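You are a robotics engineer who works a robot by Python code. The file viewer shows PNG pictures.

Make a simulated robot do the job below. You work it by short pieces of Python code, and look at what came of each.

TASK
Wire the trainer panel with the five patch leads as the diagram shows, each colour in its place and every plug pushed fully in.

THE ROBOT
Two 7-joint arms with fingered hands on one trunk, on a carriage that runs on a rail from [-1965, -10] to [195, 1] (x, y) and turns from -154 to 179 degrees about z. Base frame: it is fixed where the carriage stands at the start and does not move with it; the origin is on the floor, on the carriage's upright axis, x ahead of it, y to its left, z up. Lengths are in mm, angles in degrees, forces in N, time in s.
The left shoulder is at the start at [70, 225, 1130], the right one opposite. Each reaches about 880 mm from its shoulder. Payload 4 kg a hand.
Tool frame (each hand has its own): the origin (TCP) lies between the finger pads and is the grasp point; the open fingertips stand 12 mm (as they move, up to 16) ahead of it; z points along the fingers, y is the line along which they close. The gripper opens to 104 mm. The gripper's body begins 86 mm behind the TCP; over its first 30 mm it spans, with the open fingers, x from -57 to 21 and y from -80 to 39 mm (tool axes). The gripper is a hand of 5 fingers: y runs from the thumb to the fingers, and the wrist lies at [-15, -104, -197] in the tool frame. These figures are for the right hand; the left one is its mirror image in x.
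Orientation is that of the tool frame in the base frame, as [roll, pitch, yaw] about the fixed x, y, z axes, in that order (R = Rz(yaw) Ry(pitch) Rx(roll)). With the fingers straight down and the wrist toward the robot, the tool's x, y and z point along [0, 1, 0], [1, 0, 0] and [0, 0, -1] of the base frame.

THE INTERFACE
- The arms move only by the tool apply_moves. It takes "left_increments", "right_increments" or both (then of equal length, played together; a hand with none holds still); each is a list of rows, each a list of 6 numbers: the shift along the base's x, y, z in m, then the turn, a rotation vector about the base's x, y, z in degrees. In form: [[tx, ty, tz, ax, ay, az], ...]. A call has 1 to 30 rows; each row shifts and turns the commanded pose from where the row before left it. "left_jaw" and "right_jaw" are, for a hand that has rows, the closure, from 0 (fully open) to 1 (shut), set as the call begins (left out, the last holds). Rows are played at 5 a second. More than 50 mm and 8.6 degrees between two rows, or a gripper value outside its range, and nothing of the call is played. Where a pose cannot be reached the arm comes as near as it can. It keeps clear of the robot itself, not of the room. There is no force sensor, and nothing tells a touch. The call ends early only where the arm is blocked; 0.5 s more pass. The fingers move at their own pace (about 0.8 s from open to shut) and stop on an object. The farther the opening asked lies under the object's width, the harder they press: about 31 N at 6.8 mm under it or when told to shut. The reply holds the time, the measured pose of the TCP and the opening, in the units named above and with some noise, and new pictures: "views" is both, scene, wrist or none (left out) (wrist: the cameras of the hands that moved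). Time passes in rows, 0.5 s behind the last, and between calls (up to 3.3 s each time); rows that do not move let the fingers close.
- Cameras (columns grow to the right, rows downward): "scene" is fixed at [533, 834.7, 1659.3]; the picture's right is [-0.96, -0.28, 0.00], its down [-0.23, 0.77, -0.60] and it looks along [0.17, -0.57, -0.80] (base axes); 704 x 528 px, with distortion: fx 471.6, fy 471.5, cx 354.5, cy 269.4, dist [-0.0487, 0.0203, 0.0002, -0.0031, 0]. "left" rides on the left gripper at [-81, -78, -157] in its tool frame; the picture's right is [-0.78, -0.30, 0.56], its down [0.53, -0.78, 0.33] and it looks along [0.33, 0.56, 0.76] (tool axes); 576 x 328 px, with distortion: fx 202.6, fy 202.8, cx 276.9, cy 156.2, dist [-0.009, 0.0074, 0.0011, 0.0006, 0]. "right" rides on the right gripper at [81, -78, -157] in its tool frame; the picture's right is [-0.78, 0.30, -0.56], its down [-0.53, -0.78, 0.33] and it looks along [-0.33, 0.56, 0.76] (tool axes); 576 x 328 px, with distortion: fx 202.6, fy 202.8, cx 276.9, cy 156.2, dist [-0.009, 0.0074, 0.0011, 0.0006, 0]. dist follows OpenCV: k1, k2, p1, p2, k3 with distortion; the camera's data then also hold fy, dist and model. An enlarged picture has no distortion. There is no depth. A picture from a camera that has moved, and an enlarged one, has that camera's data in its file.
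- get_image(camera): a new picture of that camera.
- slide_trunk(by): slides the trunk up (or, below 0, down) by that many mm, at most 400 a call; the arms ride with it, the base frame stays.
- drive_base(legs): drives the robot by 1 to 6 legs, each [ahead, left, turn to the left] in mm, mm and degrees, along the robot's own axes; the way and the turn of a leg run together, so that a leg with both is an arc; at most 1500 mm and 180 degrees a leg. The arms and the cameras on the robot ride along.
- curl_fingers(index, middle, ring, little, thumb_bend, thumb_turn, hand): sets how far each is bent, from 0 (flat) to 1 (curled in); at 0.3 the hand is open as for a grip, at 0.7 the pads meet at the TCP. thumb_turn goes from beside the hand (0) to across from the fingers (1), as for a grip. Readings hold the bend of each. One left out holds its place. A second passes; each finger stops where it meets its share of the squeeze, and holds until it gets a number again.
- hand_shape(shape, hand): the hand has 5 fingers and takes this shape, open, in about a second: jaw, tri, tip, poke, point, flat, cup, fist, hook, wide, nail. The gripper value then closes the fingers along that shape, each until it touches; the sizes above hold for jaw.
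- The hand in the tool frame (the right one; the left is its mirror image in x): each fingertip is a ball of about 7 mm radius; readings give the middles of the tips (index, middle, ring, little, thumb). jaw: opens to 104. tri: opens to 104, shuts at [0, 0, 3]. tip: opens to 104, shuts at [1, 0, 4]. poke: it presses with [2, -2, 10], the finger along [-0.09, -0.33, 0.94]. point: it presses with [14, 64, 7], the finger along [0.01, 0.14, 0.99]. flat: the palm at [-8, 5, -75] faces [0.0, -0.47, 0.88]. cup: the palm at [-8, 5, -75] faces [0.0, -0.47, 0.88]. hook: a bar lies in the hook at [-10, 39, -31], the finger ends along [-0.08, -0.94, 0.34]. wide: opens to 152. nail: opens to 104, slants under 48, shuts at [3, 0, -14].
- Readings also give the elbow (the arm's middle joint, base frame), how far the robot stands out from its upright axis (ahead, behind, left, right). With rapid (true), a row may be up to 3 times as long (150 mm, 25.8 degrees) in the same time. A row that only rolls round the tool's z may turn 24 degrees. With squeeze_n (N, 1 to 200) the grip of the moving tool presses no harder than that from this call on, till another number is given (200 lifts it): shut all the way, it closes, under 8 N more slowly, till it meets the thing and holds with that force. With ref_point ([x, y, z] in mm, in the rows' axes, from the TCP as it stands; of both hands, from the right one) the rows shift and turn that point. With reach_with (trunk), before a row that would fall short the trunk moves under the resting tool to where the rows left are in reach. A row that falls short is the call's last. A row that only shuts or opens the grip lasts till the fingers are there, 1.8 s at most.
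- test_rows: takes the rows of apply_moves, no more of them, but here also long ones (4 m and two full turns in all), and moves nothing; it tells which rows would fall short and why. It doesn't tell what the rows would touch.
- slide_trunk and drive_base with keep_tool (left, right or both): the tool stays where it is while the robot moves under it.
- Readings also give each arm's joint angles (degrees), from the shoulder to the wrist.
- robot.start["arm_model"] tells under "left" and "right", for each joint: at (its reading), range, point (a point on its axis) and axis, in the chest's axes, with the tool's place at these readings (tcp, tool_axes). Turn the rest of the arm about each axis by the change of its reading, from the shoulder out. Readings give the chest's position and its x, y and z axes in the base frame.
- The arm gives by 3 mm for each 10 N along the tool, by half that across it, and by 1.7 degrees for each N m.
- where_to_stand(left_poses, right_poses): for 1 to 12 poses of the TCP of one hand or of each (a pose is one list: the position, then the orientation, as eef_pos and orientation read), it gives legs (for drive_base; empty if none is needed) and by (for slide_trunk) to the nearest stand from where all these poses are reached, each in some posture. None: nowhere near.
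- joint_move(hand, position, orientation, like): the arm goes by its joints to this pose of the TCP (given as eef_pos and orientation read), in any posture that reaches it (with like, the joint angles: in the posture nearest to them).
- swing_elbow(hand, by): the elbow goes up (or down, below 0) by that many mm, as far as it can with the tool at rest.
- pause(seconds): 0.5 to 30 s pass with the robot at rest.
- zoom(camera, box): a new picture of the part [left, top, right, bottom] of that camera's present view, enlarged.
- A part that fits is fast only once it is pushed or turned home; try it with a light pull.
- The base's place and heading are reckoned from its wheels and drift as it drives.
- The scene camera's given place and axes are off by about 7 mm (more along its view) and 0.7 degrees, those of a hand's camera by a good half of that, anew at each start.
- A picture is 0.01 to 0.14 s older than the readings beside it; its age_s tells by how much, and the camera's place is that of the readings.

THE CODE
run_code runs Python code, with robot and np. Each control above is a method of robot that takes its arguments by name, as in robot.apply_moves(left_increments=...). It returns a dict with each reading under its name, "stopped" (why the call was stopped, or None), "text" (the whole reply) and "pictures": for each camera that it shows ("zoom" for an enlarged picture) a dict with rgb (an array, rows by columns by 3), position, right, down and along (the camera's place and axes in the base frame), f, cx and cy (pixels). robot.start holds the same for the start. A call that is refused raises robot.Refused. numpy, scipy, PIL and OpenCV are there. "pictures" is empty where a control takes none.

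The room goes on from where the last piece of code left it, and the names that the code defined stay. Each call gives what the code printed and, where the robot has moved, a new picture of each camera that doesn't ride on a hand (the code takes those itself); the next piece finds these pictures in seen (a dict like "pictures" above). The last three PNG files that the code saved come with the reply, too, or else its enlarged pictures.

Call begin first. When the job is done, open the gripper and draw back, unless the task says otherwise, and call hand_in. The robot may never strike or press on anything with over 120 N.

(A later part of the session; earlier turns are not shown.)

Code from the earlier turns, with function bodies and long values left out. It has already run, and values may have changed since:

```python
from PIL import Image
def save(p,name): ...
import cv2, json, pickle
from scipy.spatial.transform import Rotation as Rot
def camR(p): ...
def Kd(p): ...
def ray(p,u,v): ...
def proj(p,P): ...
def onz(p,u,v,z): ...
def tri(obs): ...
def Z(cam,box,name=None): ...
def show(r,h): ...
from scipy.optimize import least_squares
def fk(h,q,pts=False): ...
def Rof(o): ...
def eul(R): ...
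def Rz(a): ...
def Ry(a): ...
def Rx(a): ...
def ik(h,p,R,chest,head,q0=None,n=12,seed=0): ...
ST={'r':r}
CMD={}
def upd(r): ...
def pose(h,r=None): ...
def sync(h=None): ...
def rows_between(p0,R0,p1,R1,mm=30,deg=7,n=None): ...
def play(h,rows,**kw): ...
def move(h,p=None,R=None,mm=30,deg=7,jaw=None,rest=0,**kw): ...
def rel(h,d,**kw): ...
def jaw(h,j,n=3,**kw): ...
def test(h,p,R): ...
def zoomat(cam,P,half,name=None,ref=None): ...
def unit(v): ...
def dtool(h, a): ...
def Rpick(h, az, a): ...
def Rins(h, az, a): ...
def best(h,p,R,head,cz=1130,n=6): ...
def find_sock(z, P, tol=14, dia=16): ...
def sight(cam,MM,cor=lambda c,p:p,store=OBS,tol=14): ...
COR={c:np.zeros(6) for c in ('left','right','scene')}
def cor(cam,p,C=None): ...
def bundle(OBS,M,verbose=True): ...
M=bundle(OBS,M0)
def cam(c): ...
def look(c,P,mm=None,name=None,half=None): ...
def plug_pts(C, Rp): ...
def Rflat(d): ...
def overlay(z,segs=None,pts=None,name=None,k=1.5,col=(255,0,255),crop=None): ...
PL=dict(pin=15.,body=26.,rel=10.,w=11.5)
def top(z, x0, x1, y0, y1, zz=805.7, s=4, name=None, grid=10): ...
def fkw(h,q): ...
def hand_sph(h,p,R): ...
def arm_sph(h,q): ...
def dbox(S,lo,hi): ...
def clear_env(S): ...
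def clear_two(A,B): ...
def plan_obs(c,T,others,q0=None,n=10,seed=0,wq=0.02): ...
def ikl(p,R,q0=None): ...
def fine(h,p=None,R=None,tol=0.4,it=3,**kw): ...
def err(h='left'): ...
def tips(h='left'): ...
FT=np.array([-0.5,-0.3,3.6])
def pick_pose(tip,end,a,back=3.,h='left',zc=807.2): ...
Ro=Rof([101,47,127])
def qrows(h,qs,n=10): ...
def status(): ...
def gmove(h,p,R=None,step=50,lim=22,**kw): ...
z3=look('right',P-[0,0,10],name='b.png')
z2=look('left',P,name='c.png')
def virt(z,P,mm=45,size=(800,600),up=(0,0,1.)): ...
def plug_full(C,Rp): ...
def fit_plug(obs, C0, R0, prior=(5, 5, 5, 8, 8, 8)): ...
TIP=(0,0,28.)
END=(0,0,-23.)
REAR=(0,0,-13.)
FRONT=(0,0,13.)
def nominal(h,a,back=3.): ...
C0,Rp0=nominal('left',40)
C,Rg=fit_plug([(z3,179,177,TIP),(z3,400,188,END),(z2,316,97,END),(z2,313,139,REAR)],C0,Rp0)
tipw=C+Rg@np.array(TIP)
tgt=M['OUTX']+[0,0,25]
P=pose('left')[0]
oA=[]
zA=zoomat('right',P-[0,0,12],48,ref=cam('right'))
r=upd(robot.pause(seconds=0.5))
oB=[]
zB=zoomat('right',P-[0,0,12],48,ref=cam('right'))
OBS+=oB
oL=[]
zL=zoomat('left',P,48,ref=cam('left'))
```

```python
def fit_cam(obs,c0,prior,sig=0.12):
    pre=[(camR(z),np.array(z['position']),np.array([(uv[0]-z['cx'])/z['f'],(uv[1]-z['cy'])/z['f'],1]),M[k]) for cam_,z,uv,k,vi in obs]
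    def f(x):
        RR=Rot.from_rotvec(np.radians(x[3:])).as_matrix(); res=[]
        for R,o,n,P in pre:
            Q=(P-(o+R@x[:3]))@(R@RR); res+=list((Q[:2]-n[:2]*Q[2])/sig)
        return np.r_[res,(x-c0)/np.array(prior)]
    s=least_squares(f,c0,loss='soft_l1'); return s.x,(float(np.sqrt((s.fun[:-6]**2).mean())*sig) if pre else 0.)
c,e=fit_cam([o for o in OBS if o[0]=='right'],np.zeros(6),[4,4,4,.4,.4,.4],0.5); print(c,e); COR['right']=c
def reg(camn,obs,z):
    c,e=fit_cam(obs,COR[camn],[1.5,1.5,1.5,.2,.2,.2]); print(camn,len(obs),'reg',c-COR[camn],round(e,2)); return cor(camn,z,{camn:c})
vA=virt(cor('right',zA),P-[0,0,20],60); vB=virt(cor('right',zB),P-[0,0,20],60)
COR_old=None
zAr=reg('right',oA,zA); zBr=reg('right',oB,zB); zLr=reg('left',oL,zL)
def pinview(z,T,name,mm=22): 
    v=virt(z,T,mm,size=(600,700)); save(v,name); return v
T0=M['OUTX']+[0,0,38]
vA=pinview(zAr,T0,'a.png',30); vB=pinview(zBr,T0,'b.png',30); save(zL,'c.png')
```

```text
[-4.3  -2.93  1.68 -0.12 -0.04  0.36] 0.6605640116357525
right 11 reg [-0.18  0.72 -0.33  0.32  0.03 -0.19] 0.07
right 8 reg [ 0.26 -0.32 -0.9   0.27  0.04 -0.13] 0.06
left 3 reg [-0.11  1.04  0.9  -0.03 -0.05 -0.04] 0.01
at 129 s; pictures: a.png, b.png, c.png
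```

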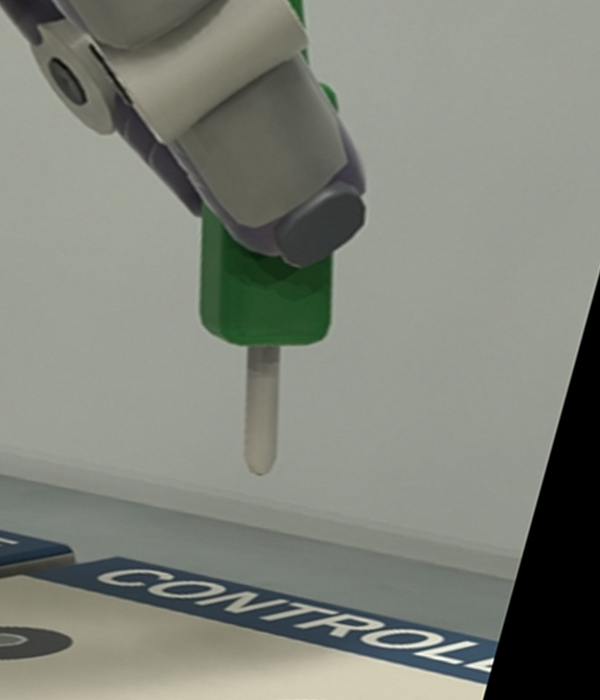

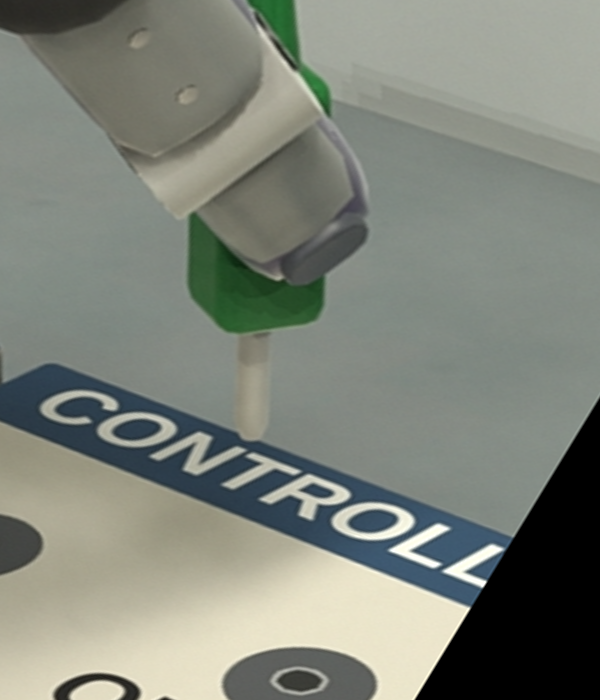

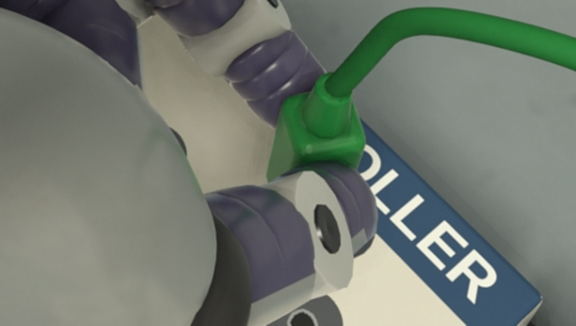

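```python
TIPC=(0,0,26.3)
print(tri([(vA,260,458),(vB,251,424)]))
C0,Rp0=nominal('left',40)
C,Rg=fit_plug([(vA,260,458,TIPC),(vB,251,424,TIPC),(zLr,333,85,END),(zLr,327,119,REAR),(vA,264,338,FRONT)],C0,Rp0)
print(C,Rg[:,2],C-C0,'tip',C+Rg@np.array(TIP)-M['OUTX'])
overlay(zLr,plug_full(C,Rg),name='a.png',k=2); overlay(vA,plug_full(C,Rg),name='b.png',k=1); overlay(virt(zBr,C,35,size=(600,700)),plug_full(C,Rg),name='c.png',k=1)
```

```text
(array([937.22, 350.25, 867.67]), [0.0, 0.0])
res [0.32 0.05 0.31 0.37 0.36]
[937.99 349.79 893.48] [-0.01  0.04 -1.  ] [ 0.74  2.31 -0.22] tip [ 4.47 10.7  23.05]
at 129 s; pictures: a.png, b.png, c.png
```

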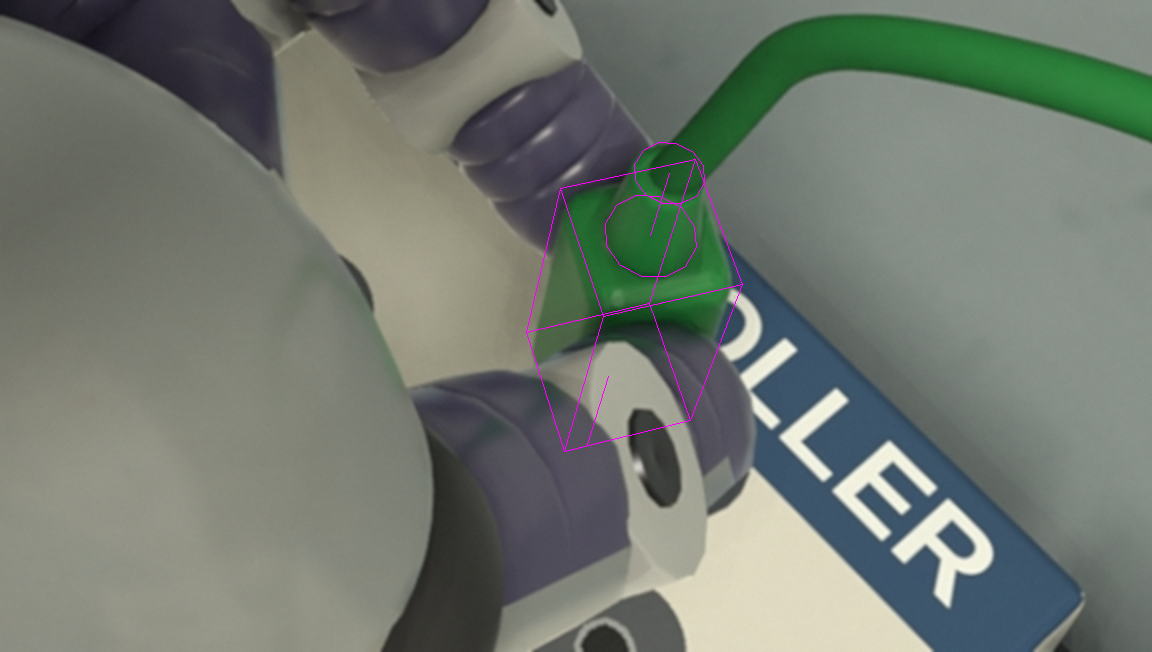

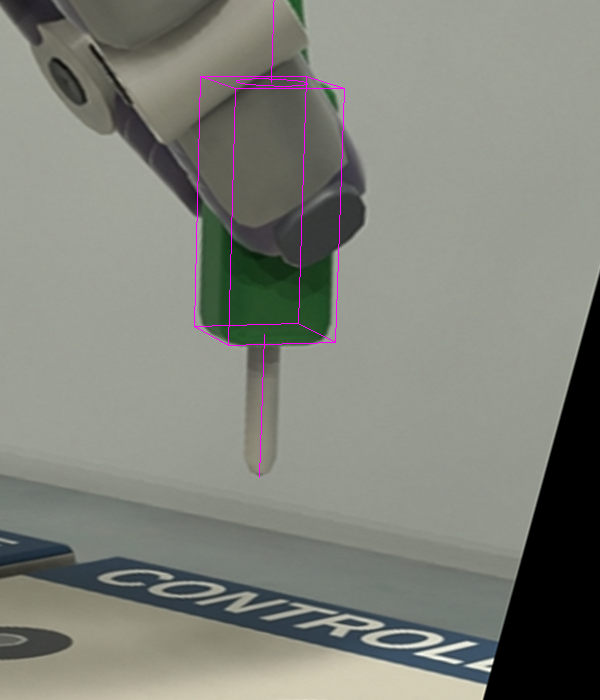

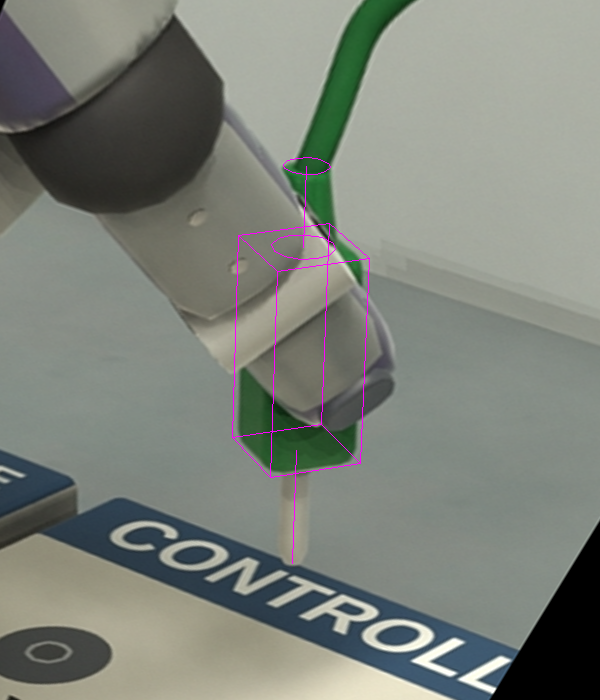

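```python
G={}
def set_inhand(C,Rg,h='left'):
    p,R=pose(h); G['h']=h; G['C']=R.T@(C-p); G['R']=R.T@Rg
def plug_now():
    p,R=pose(G['h']); return p+R@G['C'],R@G['R']
def tip_now(): C,Rg=plug_now(); return C+Rg@np.array(TIP)
def aim(T,upright=True,gain=1.,mm=6,rest=1,zonly=False):
    # shift the commanded pose so that the measured pin tip comes to T
    h=G['h']; p,R=pose(h); C,Rg=plug_now(); t=C+Rg@np.array(TIP)
    rv=np.cross(Rg[:,2],[0,0,-1.]) if upright else np.zeros(3)
    dR=Rot.from_rotvec(rv*gain).as_matrix(); pn=t+(np.array(T)-t)*gain+dR@(p-t)
    pc,Rc=CMD[h]; return move(h,pc+pn-p,dR@Rc,mm=mm,deg=2,rest=rest)
def rep(k):
    C,Rg=plug_now(); print('tip',tip_now()-M[k],'tilt',np.degrees(Rg[:2,2]),'cmd err',err(G['h'])[0],'w',ST['r'][G['h']+'_width'])
def side(k,name=None,mm=24,dz=14,obs=None):
    z=zoomat('right',M[k]+[0,0,dz],48,ref=cam('right')); zr=reg('right',obs,z) if obs else cor('right',z)
    v=virt(zr,M[k]+[0,0,dz],mm,size=(600,700)); C,Rg=plug_now()
    if name: overlay(v,None,[tip_now(),M[k]],name,k=1)
    return v
set_inhand(C,Rg)
aim(M['OUTX']+[0,0,12]); rep('OUTX')
aim(M['OUTX']+[0,0,7]); rep('OUTX')
aim(M['OUTX']+[0,0,3]); rep('OUTX')
oB=[]; print(sight('right',M,cor,oB,tol=6)); v=side('OUTX','a.png',obs=oB)
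```

```text
tip [-0.06  0.77 12.57] tilt [-0.05 -0.04] cmd err [ 0.69 -1.55  0.38] w 12.1
tip [-0.56  0.47  7.17] tilt [-0.05 -0.04] cmd err [ 0.16 -1.06  0.56] w 12.1
tip [0.53 0.31 3.55] tilt [-0.24  0.04] cmd err [ 0.83 -0.77  1.13] w 12.1
[('S0', 15.7), ('OUT', 15.8), ('INX', 15.8), ('INY', 15.9), ('OUTY', 15.8), ('COIL', 15.8), ('R0V', 15.8)]
right 7 reg [ 0.28 -0.3  -1.15  0.28  0.06 -0.14] 0.04
at 131 s; pictures: scene, a.png
```

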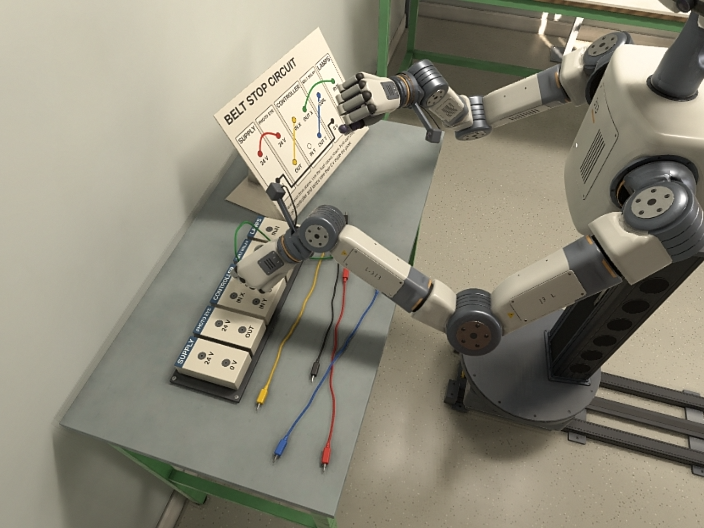

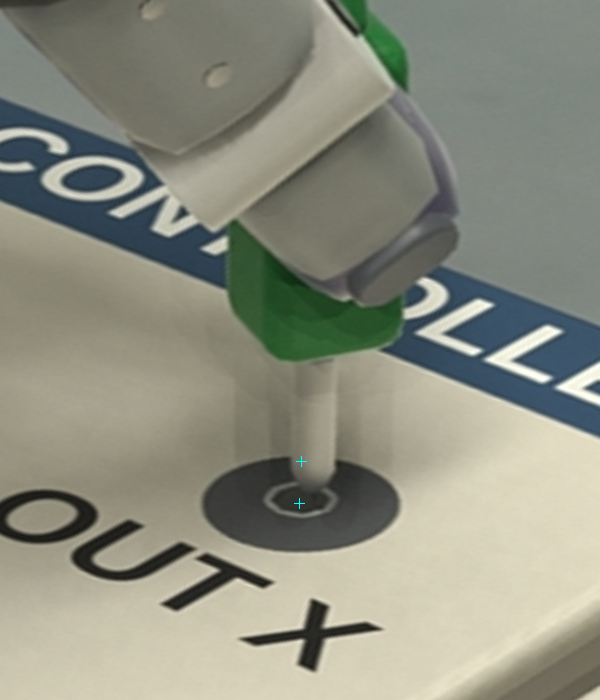

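```python
G['Cc']=camR(zLr).T@(C-zLr['position']); G['Rc']=camR(zLr).T@Rg
def left_fix():
    o=[]; got=sight('left',M,cor,o,tol=5); z=zoomat('left',pose('left')[0],48,ref=cam('left')); zr=reg('left',o,z)
    return zr, zr['position']+camR(zr)@G['Cc'], camR(zr)@G['Rc']
zL2,C2,Rg2=left_fix(); print(C2+Rg2@np.array(TIP)-M['OUTX'],np.degrees(Rg2[:2,2]))
overlay(zL2,plug_full(C2,Rg2),name='a.png',k=2); overlay(v,plug_full(C2,Rg2),[M['OUTX']],name='b.png',k=1)
r=gmove('right',[835,165,1025],Ro,mm=20); r=upd(robot.pause(seconds=0.5))
oA=[]; print(sight('right',M,cor,oA,tol=6)); vA=side('OUTX',obs=oA); overlay(vA,plug_full(C2,Rg2),[M['OUTX']],name='c.png',k=1)
```

```text
left 4 reg [ 0.8   1.07 -0.25 -0.01  0.02  0.13] 0.02
[-0.29 -1.35  2.12] [-0.2   0.06]
[('OUTY', 16.2), ('COIL', 15.9), ('R0V', 16.0), ('RUN', 15.9), ('FAULT', 16.0)]
right 5 reg [-0.03  1.   -1.87  0.34  0.01 -0.19] 0.05
at 134 s; pictures: scene, a.png, b.png, c.png
```

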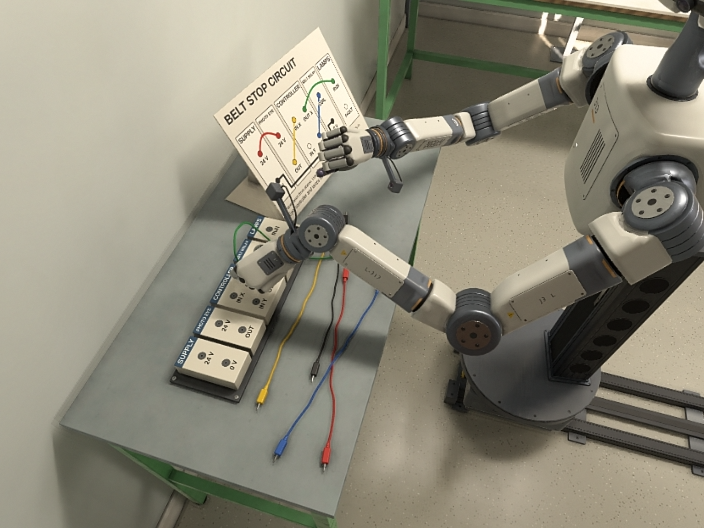

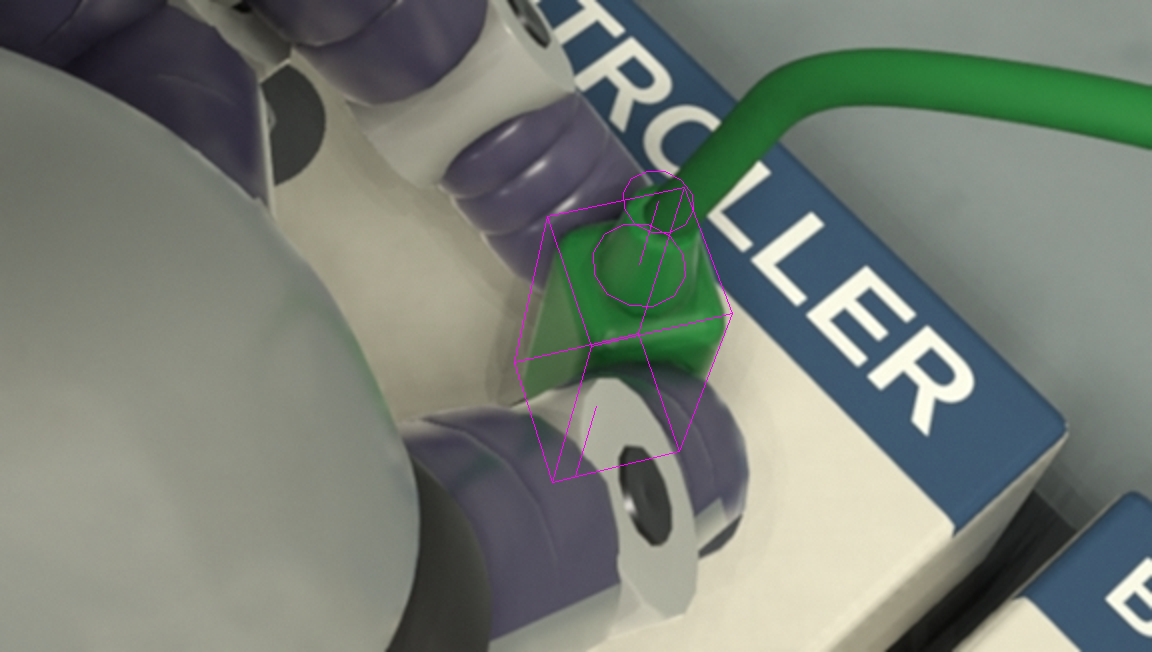

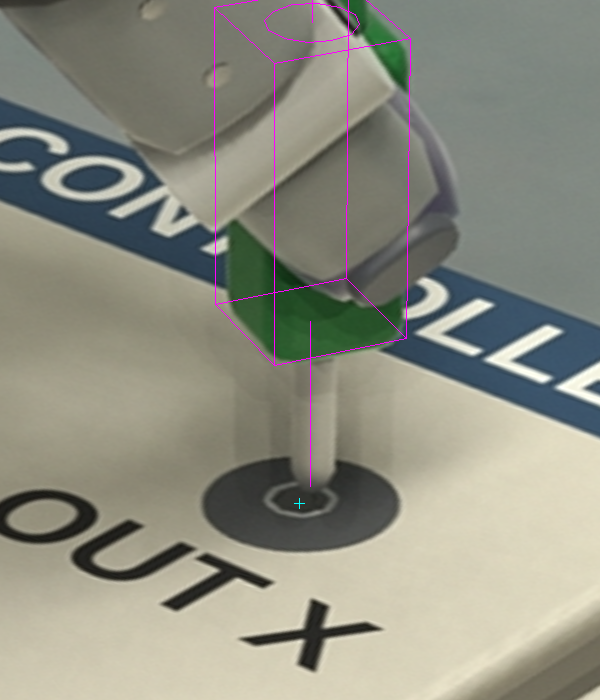

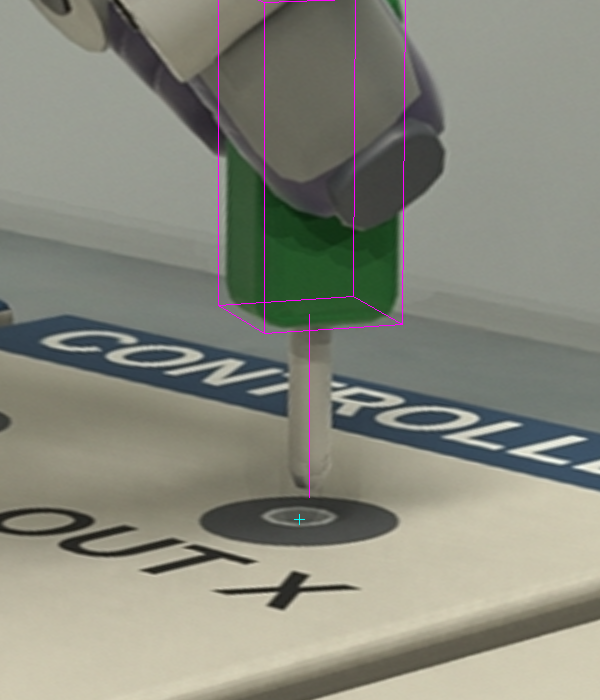

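```python
Pt,e=tri([(v,314,470),(vA,310,469)]); print(Pt-[0,0,1.7]-M['OUTX'],e)
set_inhand(C2+[-0.2,-0.5,0.2],Rg2)
aim(M['OUTX']+[0,0,1.5],upright=False); rep('OUTX')
zL2,C2,Rg2=left_fix(); print(C2+Rg2@np.array(TIP)-M['OUTX'])
side('OUTX','a.png',obs=oA)
```

```text
[-2.14 -3.38  3.46] [0.0, 0.0]
tip [-0.69  0.75 -0.08] tilt [-0.2   0.06] cmd err [ 0.75 -0.92 -0.06] w 13.1
left 4 reg [ 0.09  0.32  0.05 -0.05 -0.05  0.07] 0.03
[-0.12  1.22  0.9 ]
right 5 reg [-0.03  1.   -1.87  0.34  0.01 -0.19] 0.05
at 134 s; pictures: scene, a.png
```

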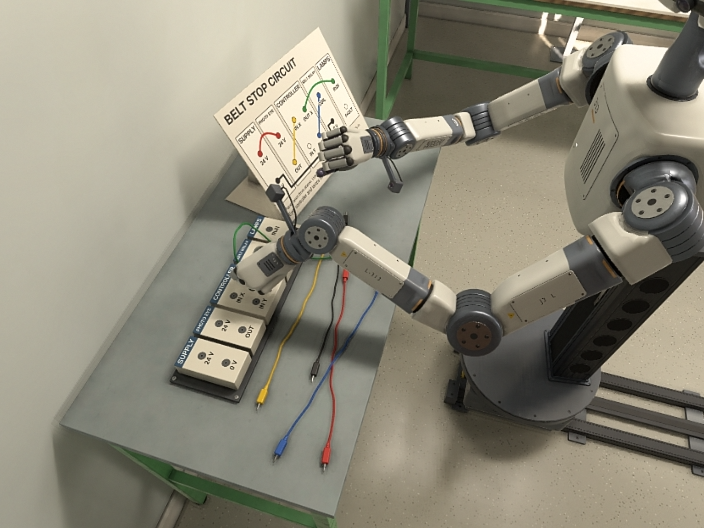

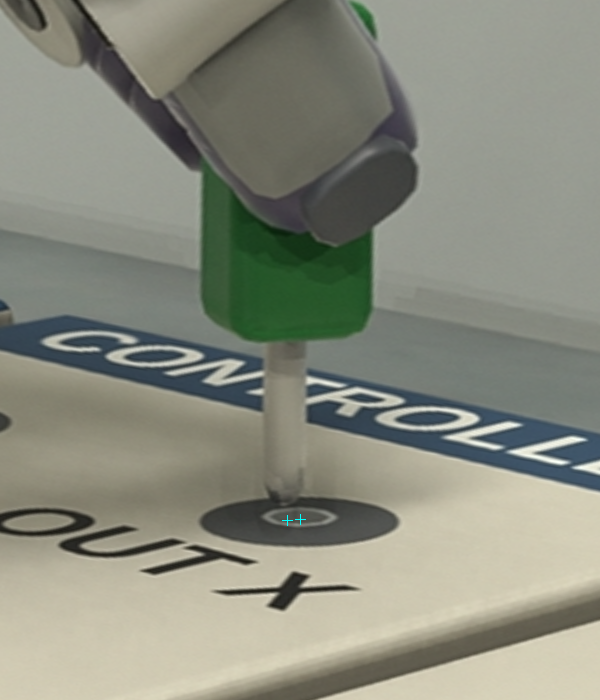

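```python
set_inhand(C2+[-0.5,-0.2,0.3],Rg2)
r=rel('left',[0.7,-0.8,-1.0],rest=1); rep('OUTX'); side('OUTX','a.png',obs=oA)
r=rel('left',[0,0,-2.5],rest=1); rep('OUTX'); side('OUTX','b.png',obs=oA)
```

```text
tip [ 0.28 -1.08  0.8 ] tilt [-0.16  0.1 ] cmd err [ 0.95 -2.22  0.54] w 13.1
right 5 reg [-0.03  1.   -1.87  0.34  0.01 -0.19] 0.05
tip [ 0.48  0.62 -0.4 ] tilt [-0.16  0.1 ] cmd err [ 1.15 -0.52  1.84] w 13.1
right 5 reg [-0.03  1.   -1.87  0.34  0.01 -0.19] 0.05
at 136 s; pictures: scene, a.png, b.png
```

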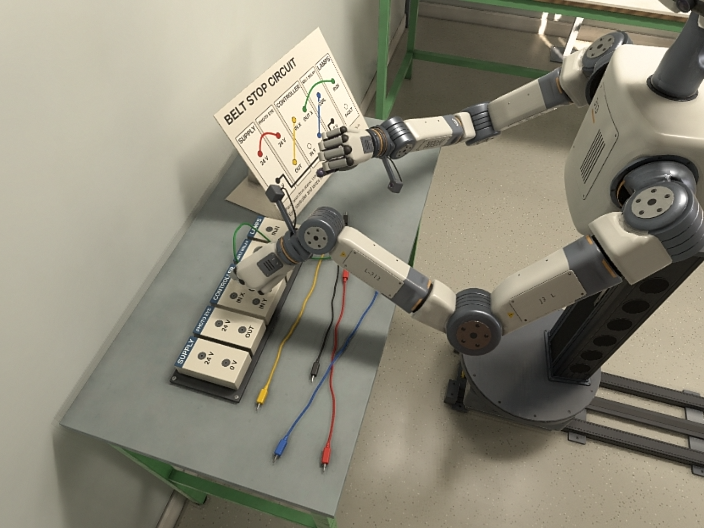

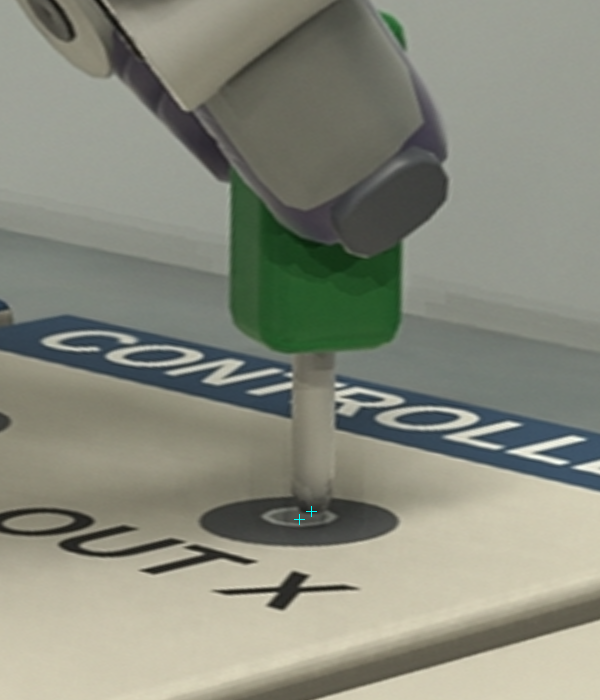

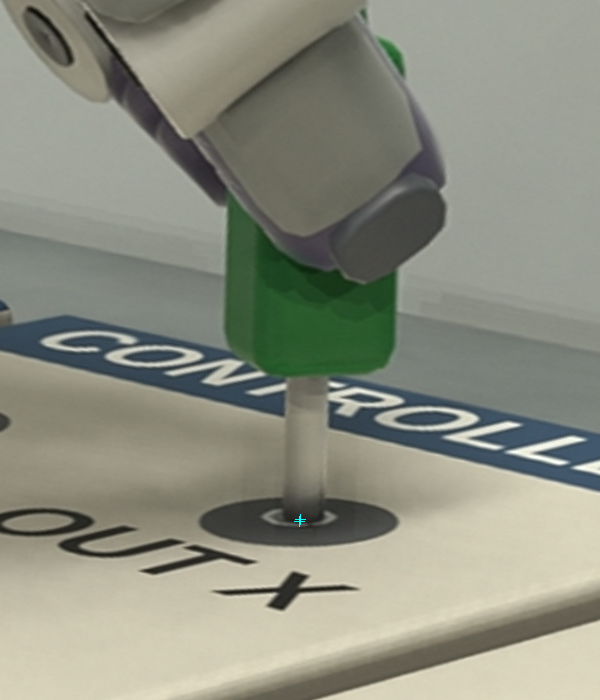

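```python
def strip(vs,name,box=(130,100,470,620)):
    ims=[np.asarray(v['rgb'])[box[1]:box[3],box[0]:box[2]] for v in vs]; Image.fromarray(np.hstack(ims).astype(np.uint8)).save(name)
vs=[]
for i in range(3):
    r=rel('left',[0,0,-3],mm=1.5,rest=1); rep('OUTX'); vs.append(side('OUTX',obs=oA)); print(np.array(r['left_fingertips'])[[0,4]].ravel())
strip(vs,'a.png')
```

```text
tip [-1.15  0.09 -3.21] tilt [-0.22  0.21] cmd err [-0.45 -1.12  2.04] w 13.2
right 5 reg [-0.03  1.   -1.87  0.34  0.01 -0.19] 0.05
[ -1.   11.6   3.1   0.  -10.4   1.1]
tip [-0.5   0.36 -6.4 ] tilt [-0.13  0.17] cmd err [ 0.15 -0.82  1.84] w 12.1
right 5 reg [-0.03  1.   -1.87  0.34  0.01 -0.19] 0.05
[-2.2 11.4  4.  -0.6 -9.9  1.8]
  off target left [ 0.65 -1.62  2.64] 0.6 | clock: 138.1
tip [-0.03 -0.37 -8.61] tilt [-0.2   0.28] cmd err [ 0.65 -1.62  2.64] w 11.6
right 5 reg [-0.03  1.   -1.87  0.34  0.01 -0.19] 0.05
[-2.2 11.4  4.  -0.6 -9.9  1.8]
at 138 s; pictures: scene, a.png
```

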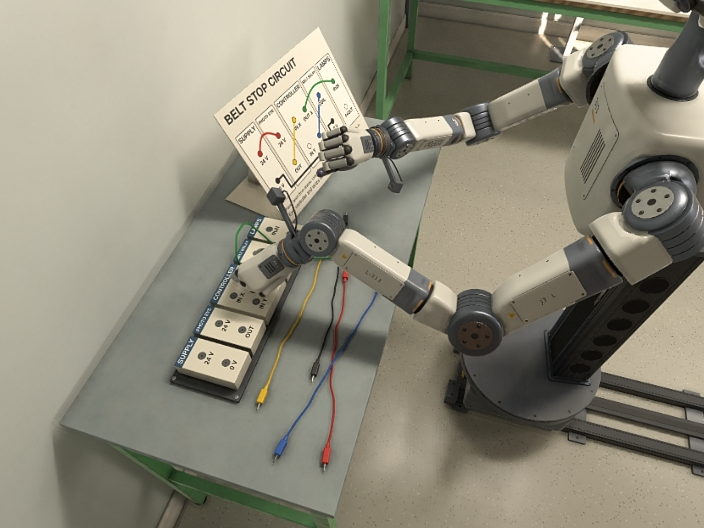

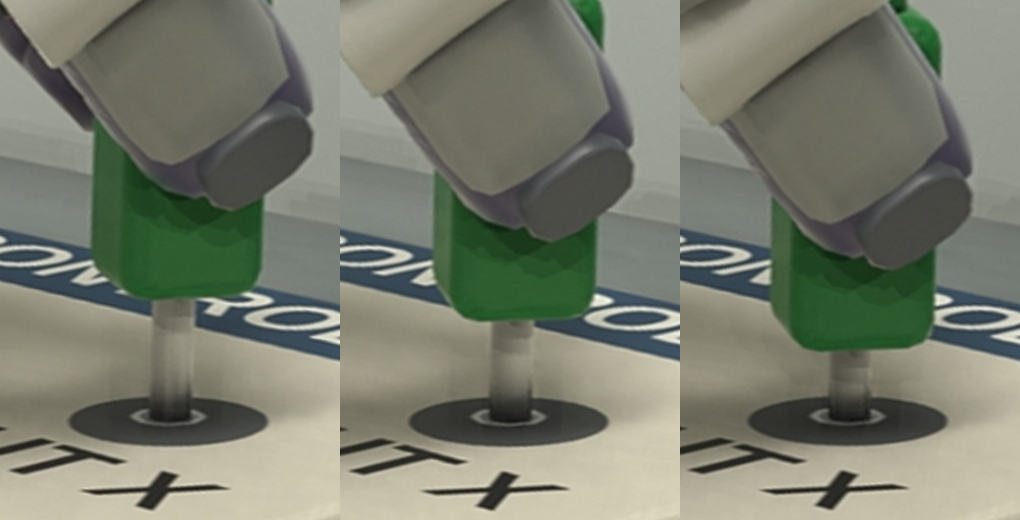

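```python
vs=[]
for i in range(3):
    r=rel('left',[0,0,-3],mm=1.5,rest=1); rep('OUTX'); vs.append(side('OUTX',obs=oA)); print(np.array(r['left_fingertips'])[[0,4]].ravel())
strip(vs,'a.png')
```

```text
off target left [ 0.15 -1.42  4.74] 0.8 | clock: 139.1
tip [-0.39 -0.13 -9.49] tilt [0.05 0.34] cmd err [ 0.15 -1.42  4.74] w 12.1
right 5 reg [-0.03  1.   -1.87  0.34  0.01 -0.19] 0.05
[ -2.2  11.4   4.   -0.6 -10.3   2.1]
  off target left [ 0.25 -1.42  6.74] 0.8 | clock: 139.7
tip [ -0.23  -0.16 -10.49] tilt [0.14 0.3 ] cmd err [ 0.25 -1.42  6.74] w 12.2
right 5 reg [-0.03  1.   -1.87  0.34  0.01 -0.19] 0.05
[ -2.2  11.4   4.   -0.6 -10.3   2.1]
  off target left [ 0.75 -0.62  8.84] 1.1 | clock: 140.5
tip [  0.41   0.67 -11.37] tilt [0.38 0.35] cmd err [ 0.75 -0.62  8.84] w 12.2
right 5 reg [-0.03  1.   -1.87  0.34  0.01 -0.19] 0.05
[ -2.2  11.4   4.   -0.6 -10.3   2.1]
at 141 s; pictures: scene, a.png
```

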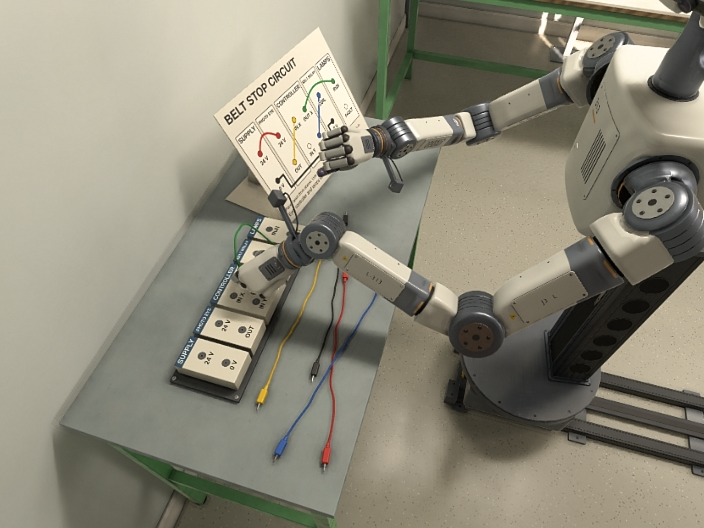

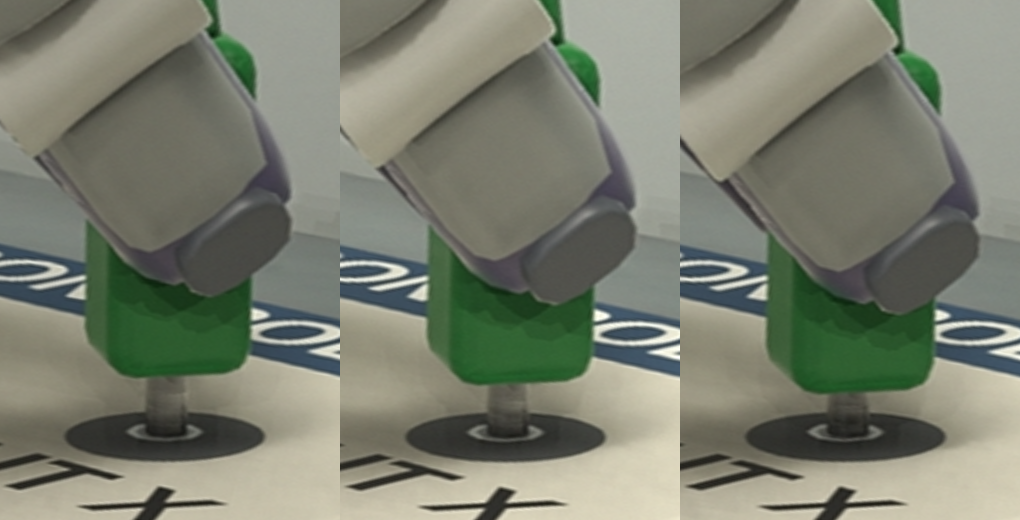

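```python
vs=[]
r=jaw('left',1.0,n=2,squeeze_n=31); print(r['left_width'],np.array(r['left_fingertips'])[[0,4]].ravel())
for i in range(3):
    r=rel('left',[0,0,-2],mm=1,rest=1); rep('OUTX'); vs.append(side('OUTX',obs=oA)); print(np.array(r['left_fingertips'])[[0,4]].ravel(),r['chest position'])
    if r['stopped']: break
strip(vs,'a.png')
```

```text
11.4 [-1.2 11.8  2.9 -2.1 -8.8  1.4]
  off target left [ 0.35 -0.32 10.04] 1.3 | clock: 141.9
tip [  0.12   1.07 -12.16] tilt [0.56 0.52] cmd err [ 0.35 -0.32 10.04] w 11.1
right 5 reg [-0.03  1.   -1.87  0.34  0.01 -0.19] 0.05
[-1.2 11.8  2.9 -2.1 -8.8  1.4] [185.5, 1.0, 1127.9]
  off target left [ 0.25 -0.82  8.64] 1.1 | clock: 142.6
tip [ -0.08   0.5  -15.57] tilt [0.41 0.42] cmd err [ 0.25 -0.82  8.64] w 11.0
right 5 reg [-0.03  1.   -1.87  0.34  0.01 -0.19] 0.05
[-1.2 11.8  2.9 -2.1 -8.8  1.4] [185.9, 1.0, 1127.8]
  off target left [ 0.35 -1.02 10.54] 1.2 | clock: 143.3
tip [  0.08   0.29 -15.66] tilt [0.5  0.38] cmd err [ 0.35 -1.02 10.54] w 11.0
right 5 reg [-0.03  1.   -1.87  0.34  0.01 -0.19] 0.05
[-1.2 11.8  2.9 -2.1 -8.8  1.4] [185.2, 0.8, 1127.9]
at 143 s; pictures: scene, a.png
```

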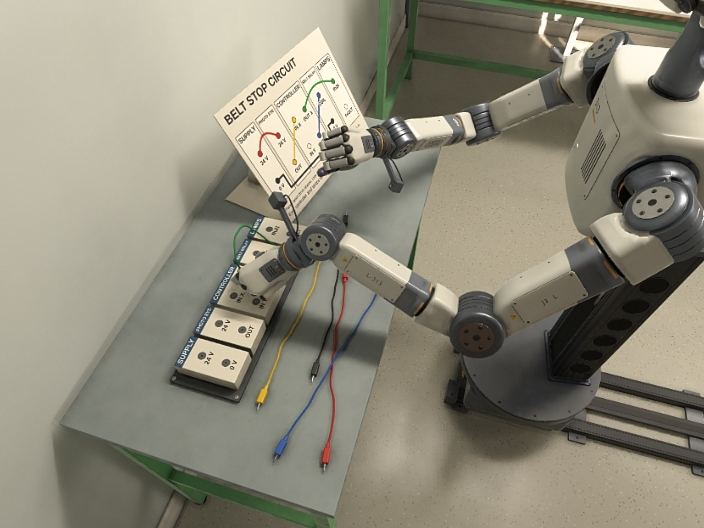

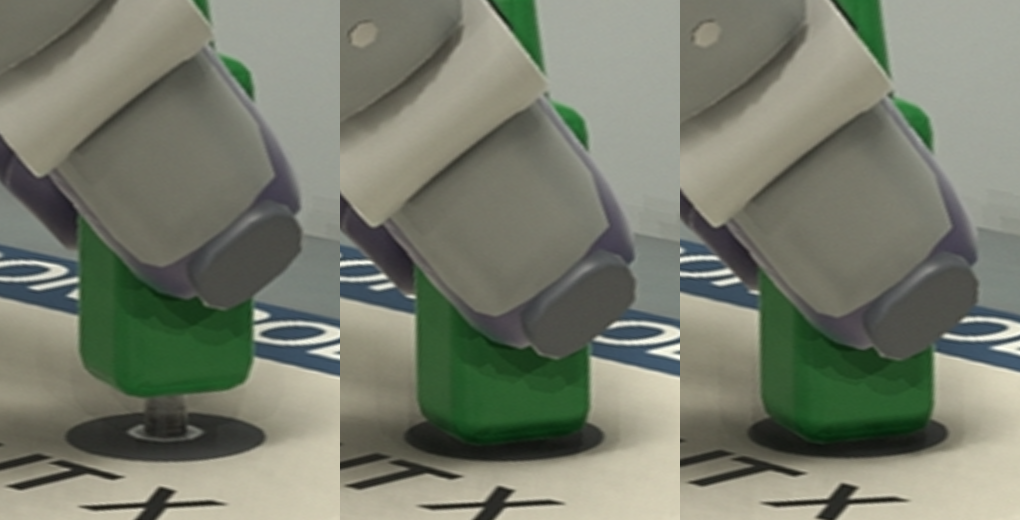

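```python
vs=[]
r=rel('left',[0,0,10],mm=3,rest=1); rep('OUTX'); vs.append(side('OUTX',obs=oA))
r=rel('left',[0,0,2.5],mm=1.5,rest=1); rep('OUTX'); vs.append(side('OUTX',obs=oA))
r=rel('left',[0,0,-1.5],rest=1)
r=jaw('left',0.74,n=3); show(r,'left'); vs.append(side('OUTX',obs=oA))
strip(vs,'a.png'); save(cam('left'),'b.png'); save(cam('right'),'c.png')
```

```text
tip [ -0.11   0.1  -15.91] tilt [-0.32  0.25] cmd err [ 0.65 -1.12  0.34] w 11.0
right 5 reg [-0.03  1.   -1.87  0.34  0.01 -0.19] 0.05
tip [ -0.54  -0.37 -12.82] tilt [-0.38  0.11] cmd err [ 0.25 -1.52  0.94] w 11.2
right 5 reg [-0.03  1.   -1.87  0.34  0.01 -0.19] 0.05
None t 147.7 left pos [930.8, 341.3, 861.6] ori [-177.8, 41.6, 156.8] w 26.2 tip bend [0.58, 0.93, 0.95, 0.96, 0.6, 1.0]
   tips [[0.0, 20.4, 4.3], [9.2, -4.1, -47.9], [24.7, -7.3, -56.0], [36.7, -8.4, -62.2], [1.1, -21.5, 2.9]] q [44.2, 15.7, -22.8, 73.9, 0.8, -66.2, 90.9]
right 5 reg [-0.03  1.   -1.87  0.34  0.01 -0.19] 0.05
at 148 s; pictures: scene, a.png, b.png, c.png
```

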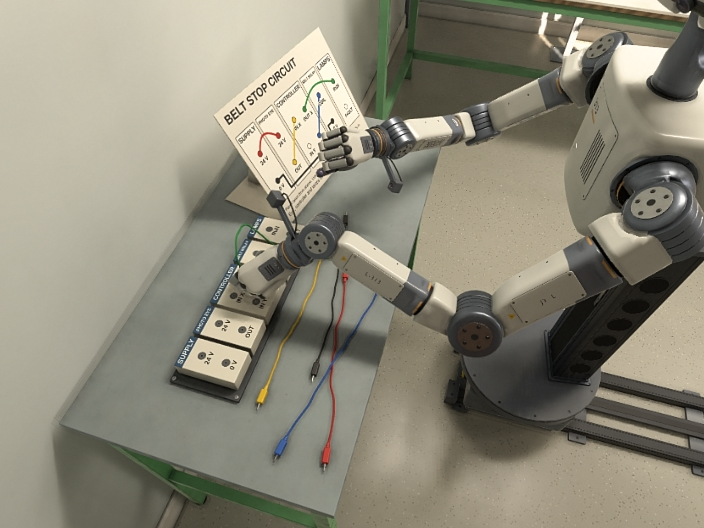

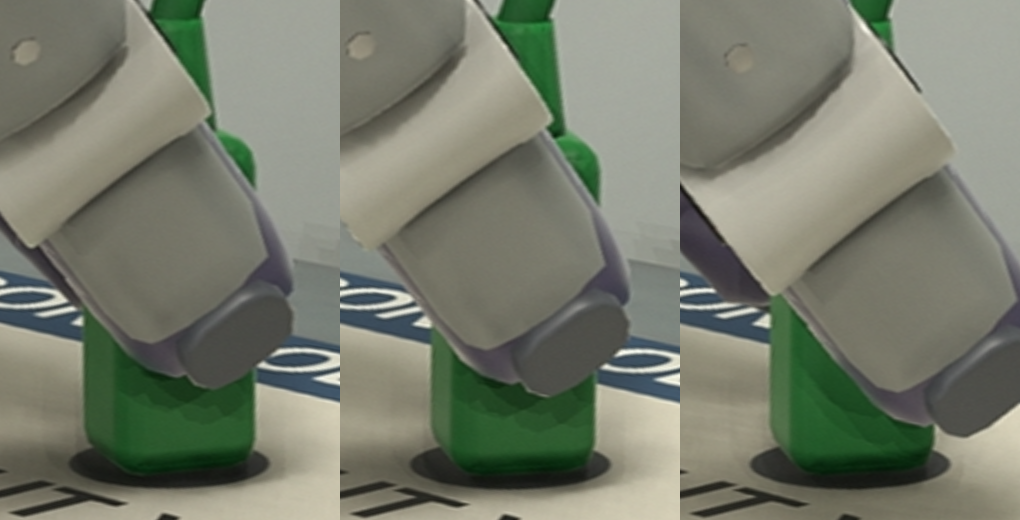

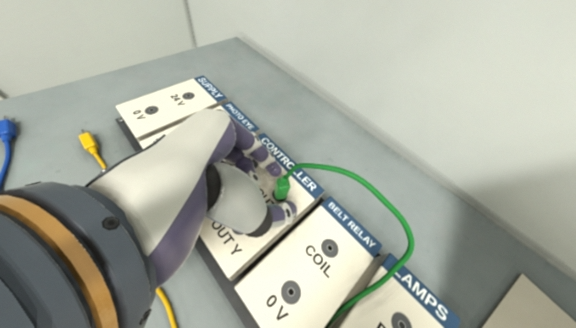

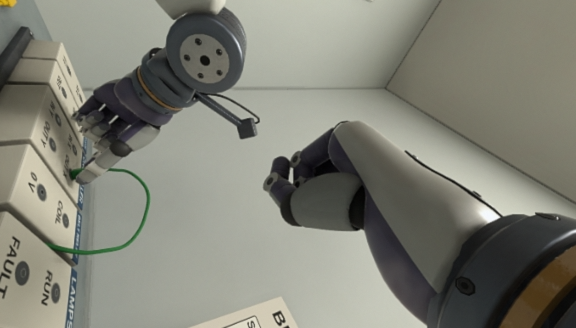

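```python
def retreat(h='left',d=45,up=70):
    zt=CMD[h][1][:,2]; r=rel(h,-zt*d,mm=10); return rel(h,np.array([-zt[0]*60,-zt[1]*60,up]),mm=20)
retreat()
r=gmove('left',[760,520,1020],mm=25)
v=side('OUTX',obs=oA,mm=35); save(v,'a.png')
zb=look('scene',[820,250,806],half=75,name='b.png'); top(zb,700,900,120,340,name='c.png')
```

```text
off target left [ 0.94 -2.73  0.87] 0.5 | clock: 149.1
  off target left [-0.36 -2.41  1.9 ] 0.5 | clock: 151.5
right 5 reg [-0.03  1.   -1.87  0.34  0.01 -0.19] 0.05
at 154 s; pictures: scene, a.png, b.png, c.png
```

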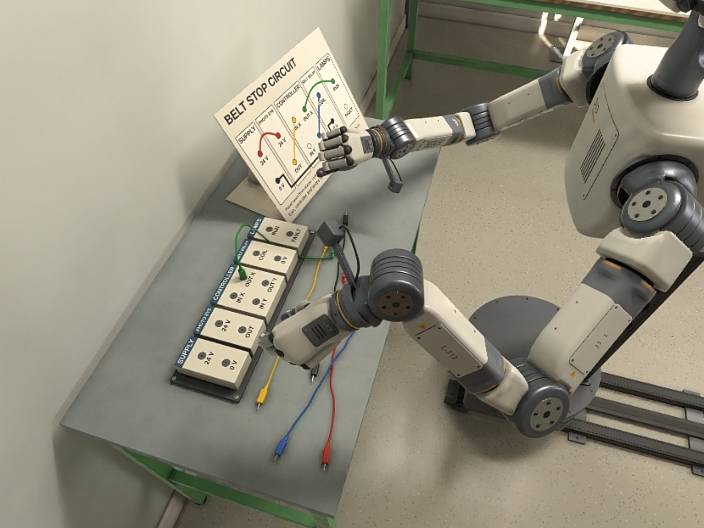

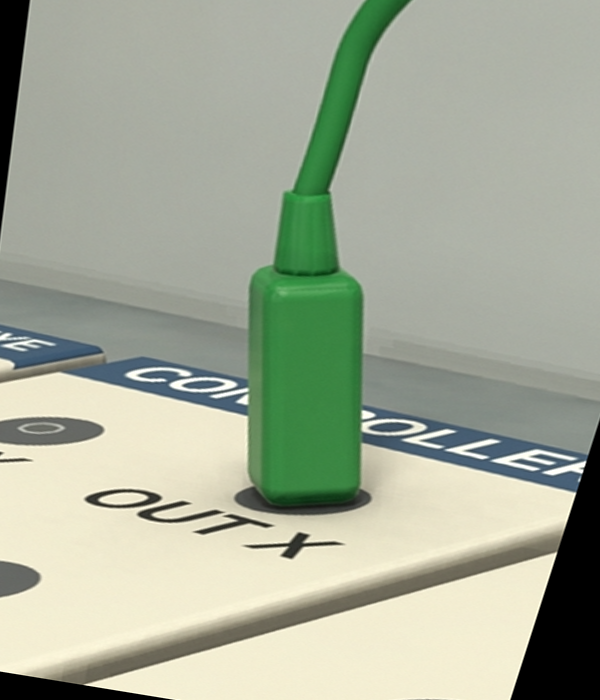

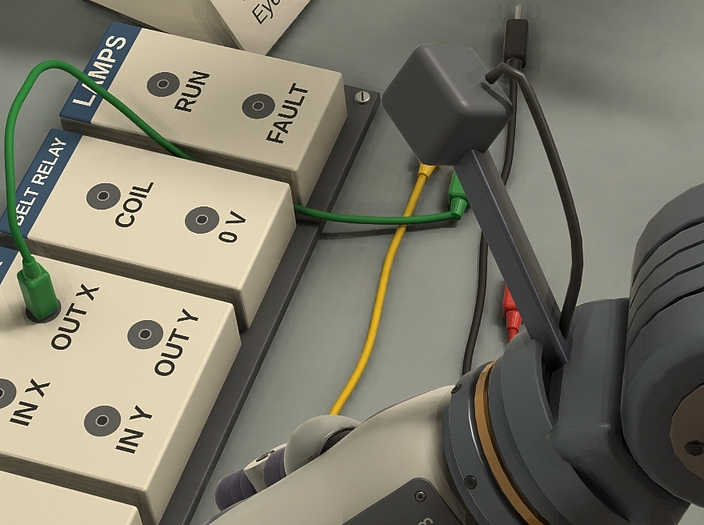

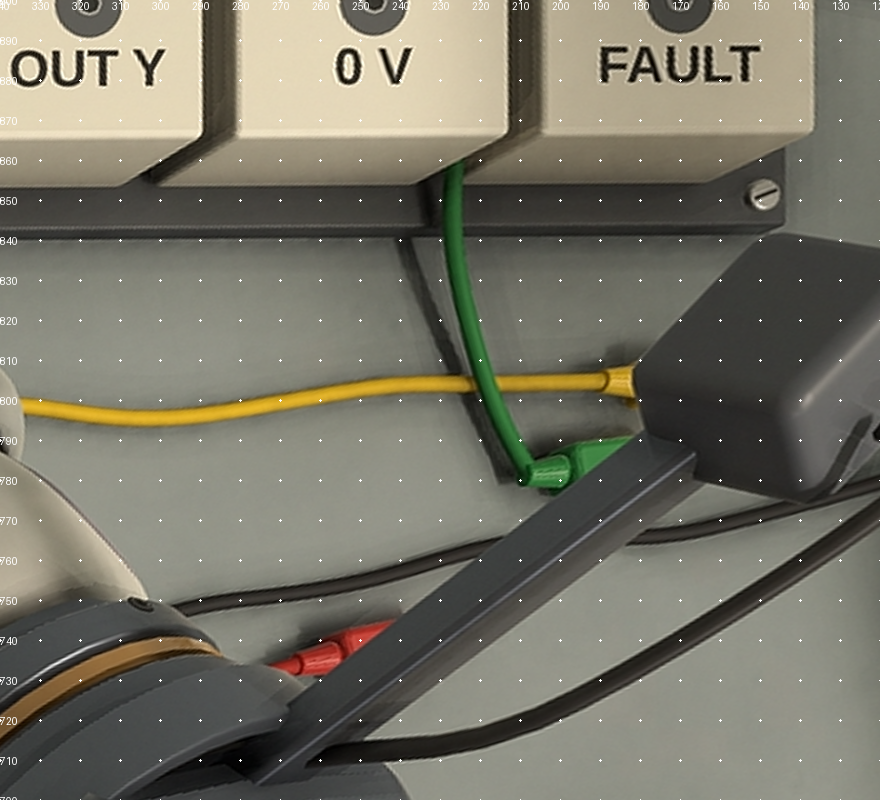

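```python
r=gmove('left',[740,640,1020],mm=25)
zb=look('scene',[770,190,806],half=65,name='a.png'); top(zb,700,860,60,290,name='b.png',s=4)
```

```text
at 157 s; pictures: scene, a.png, b.png
```

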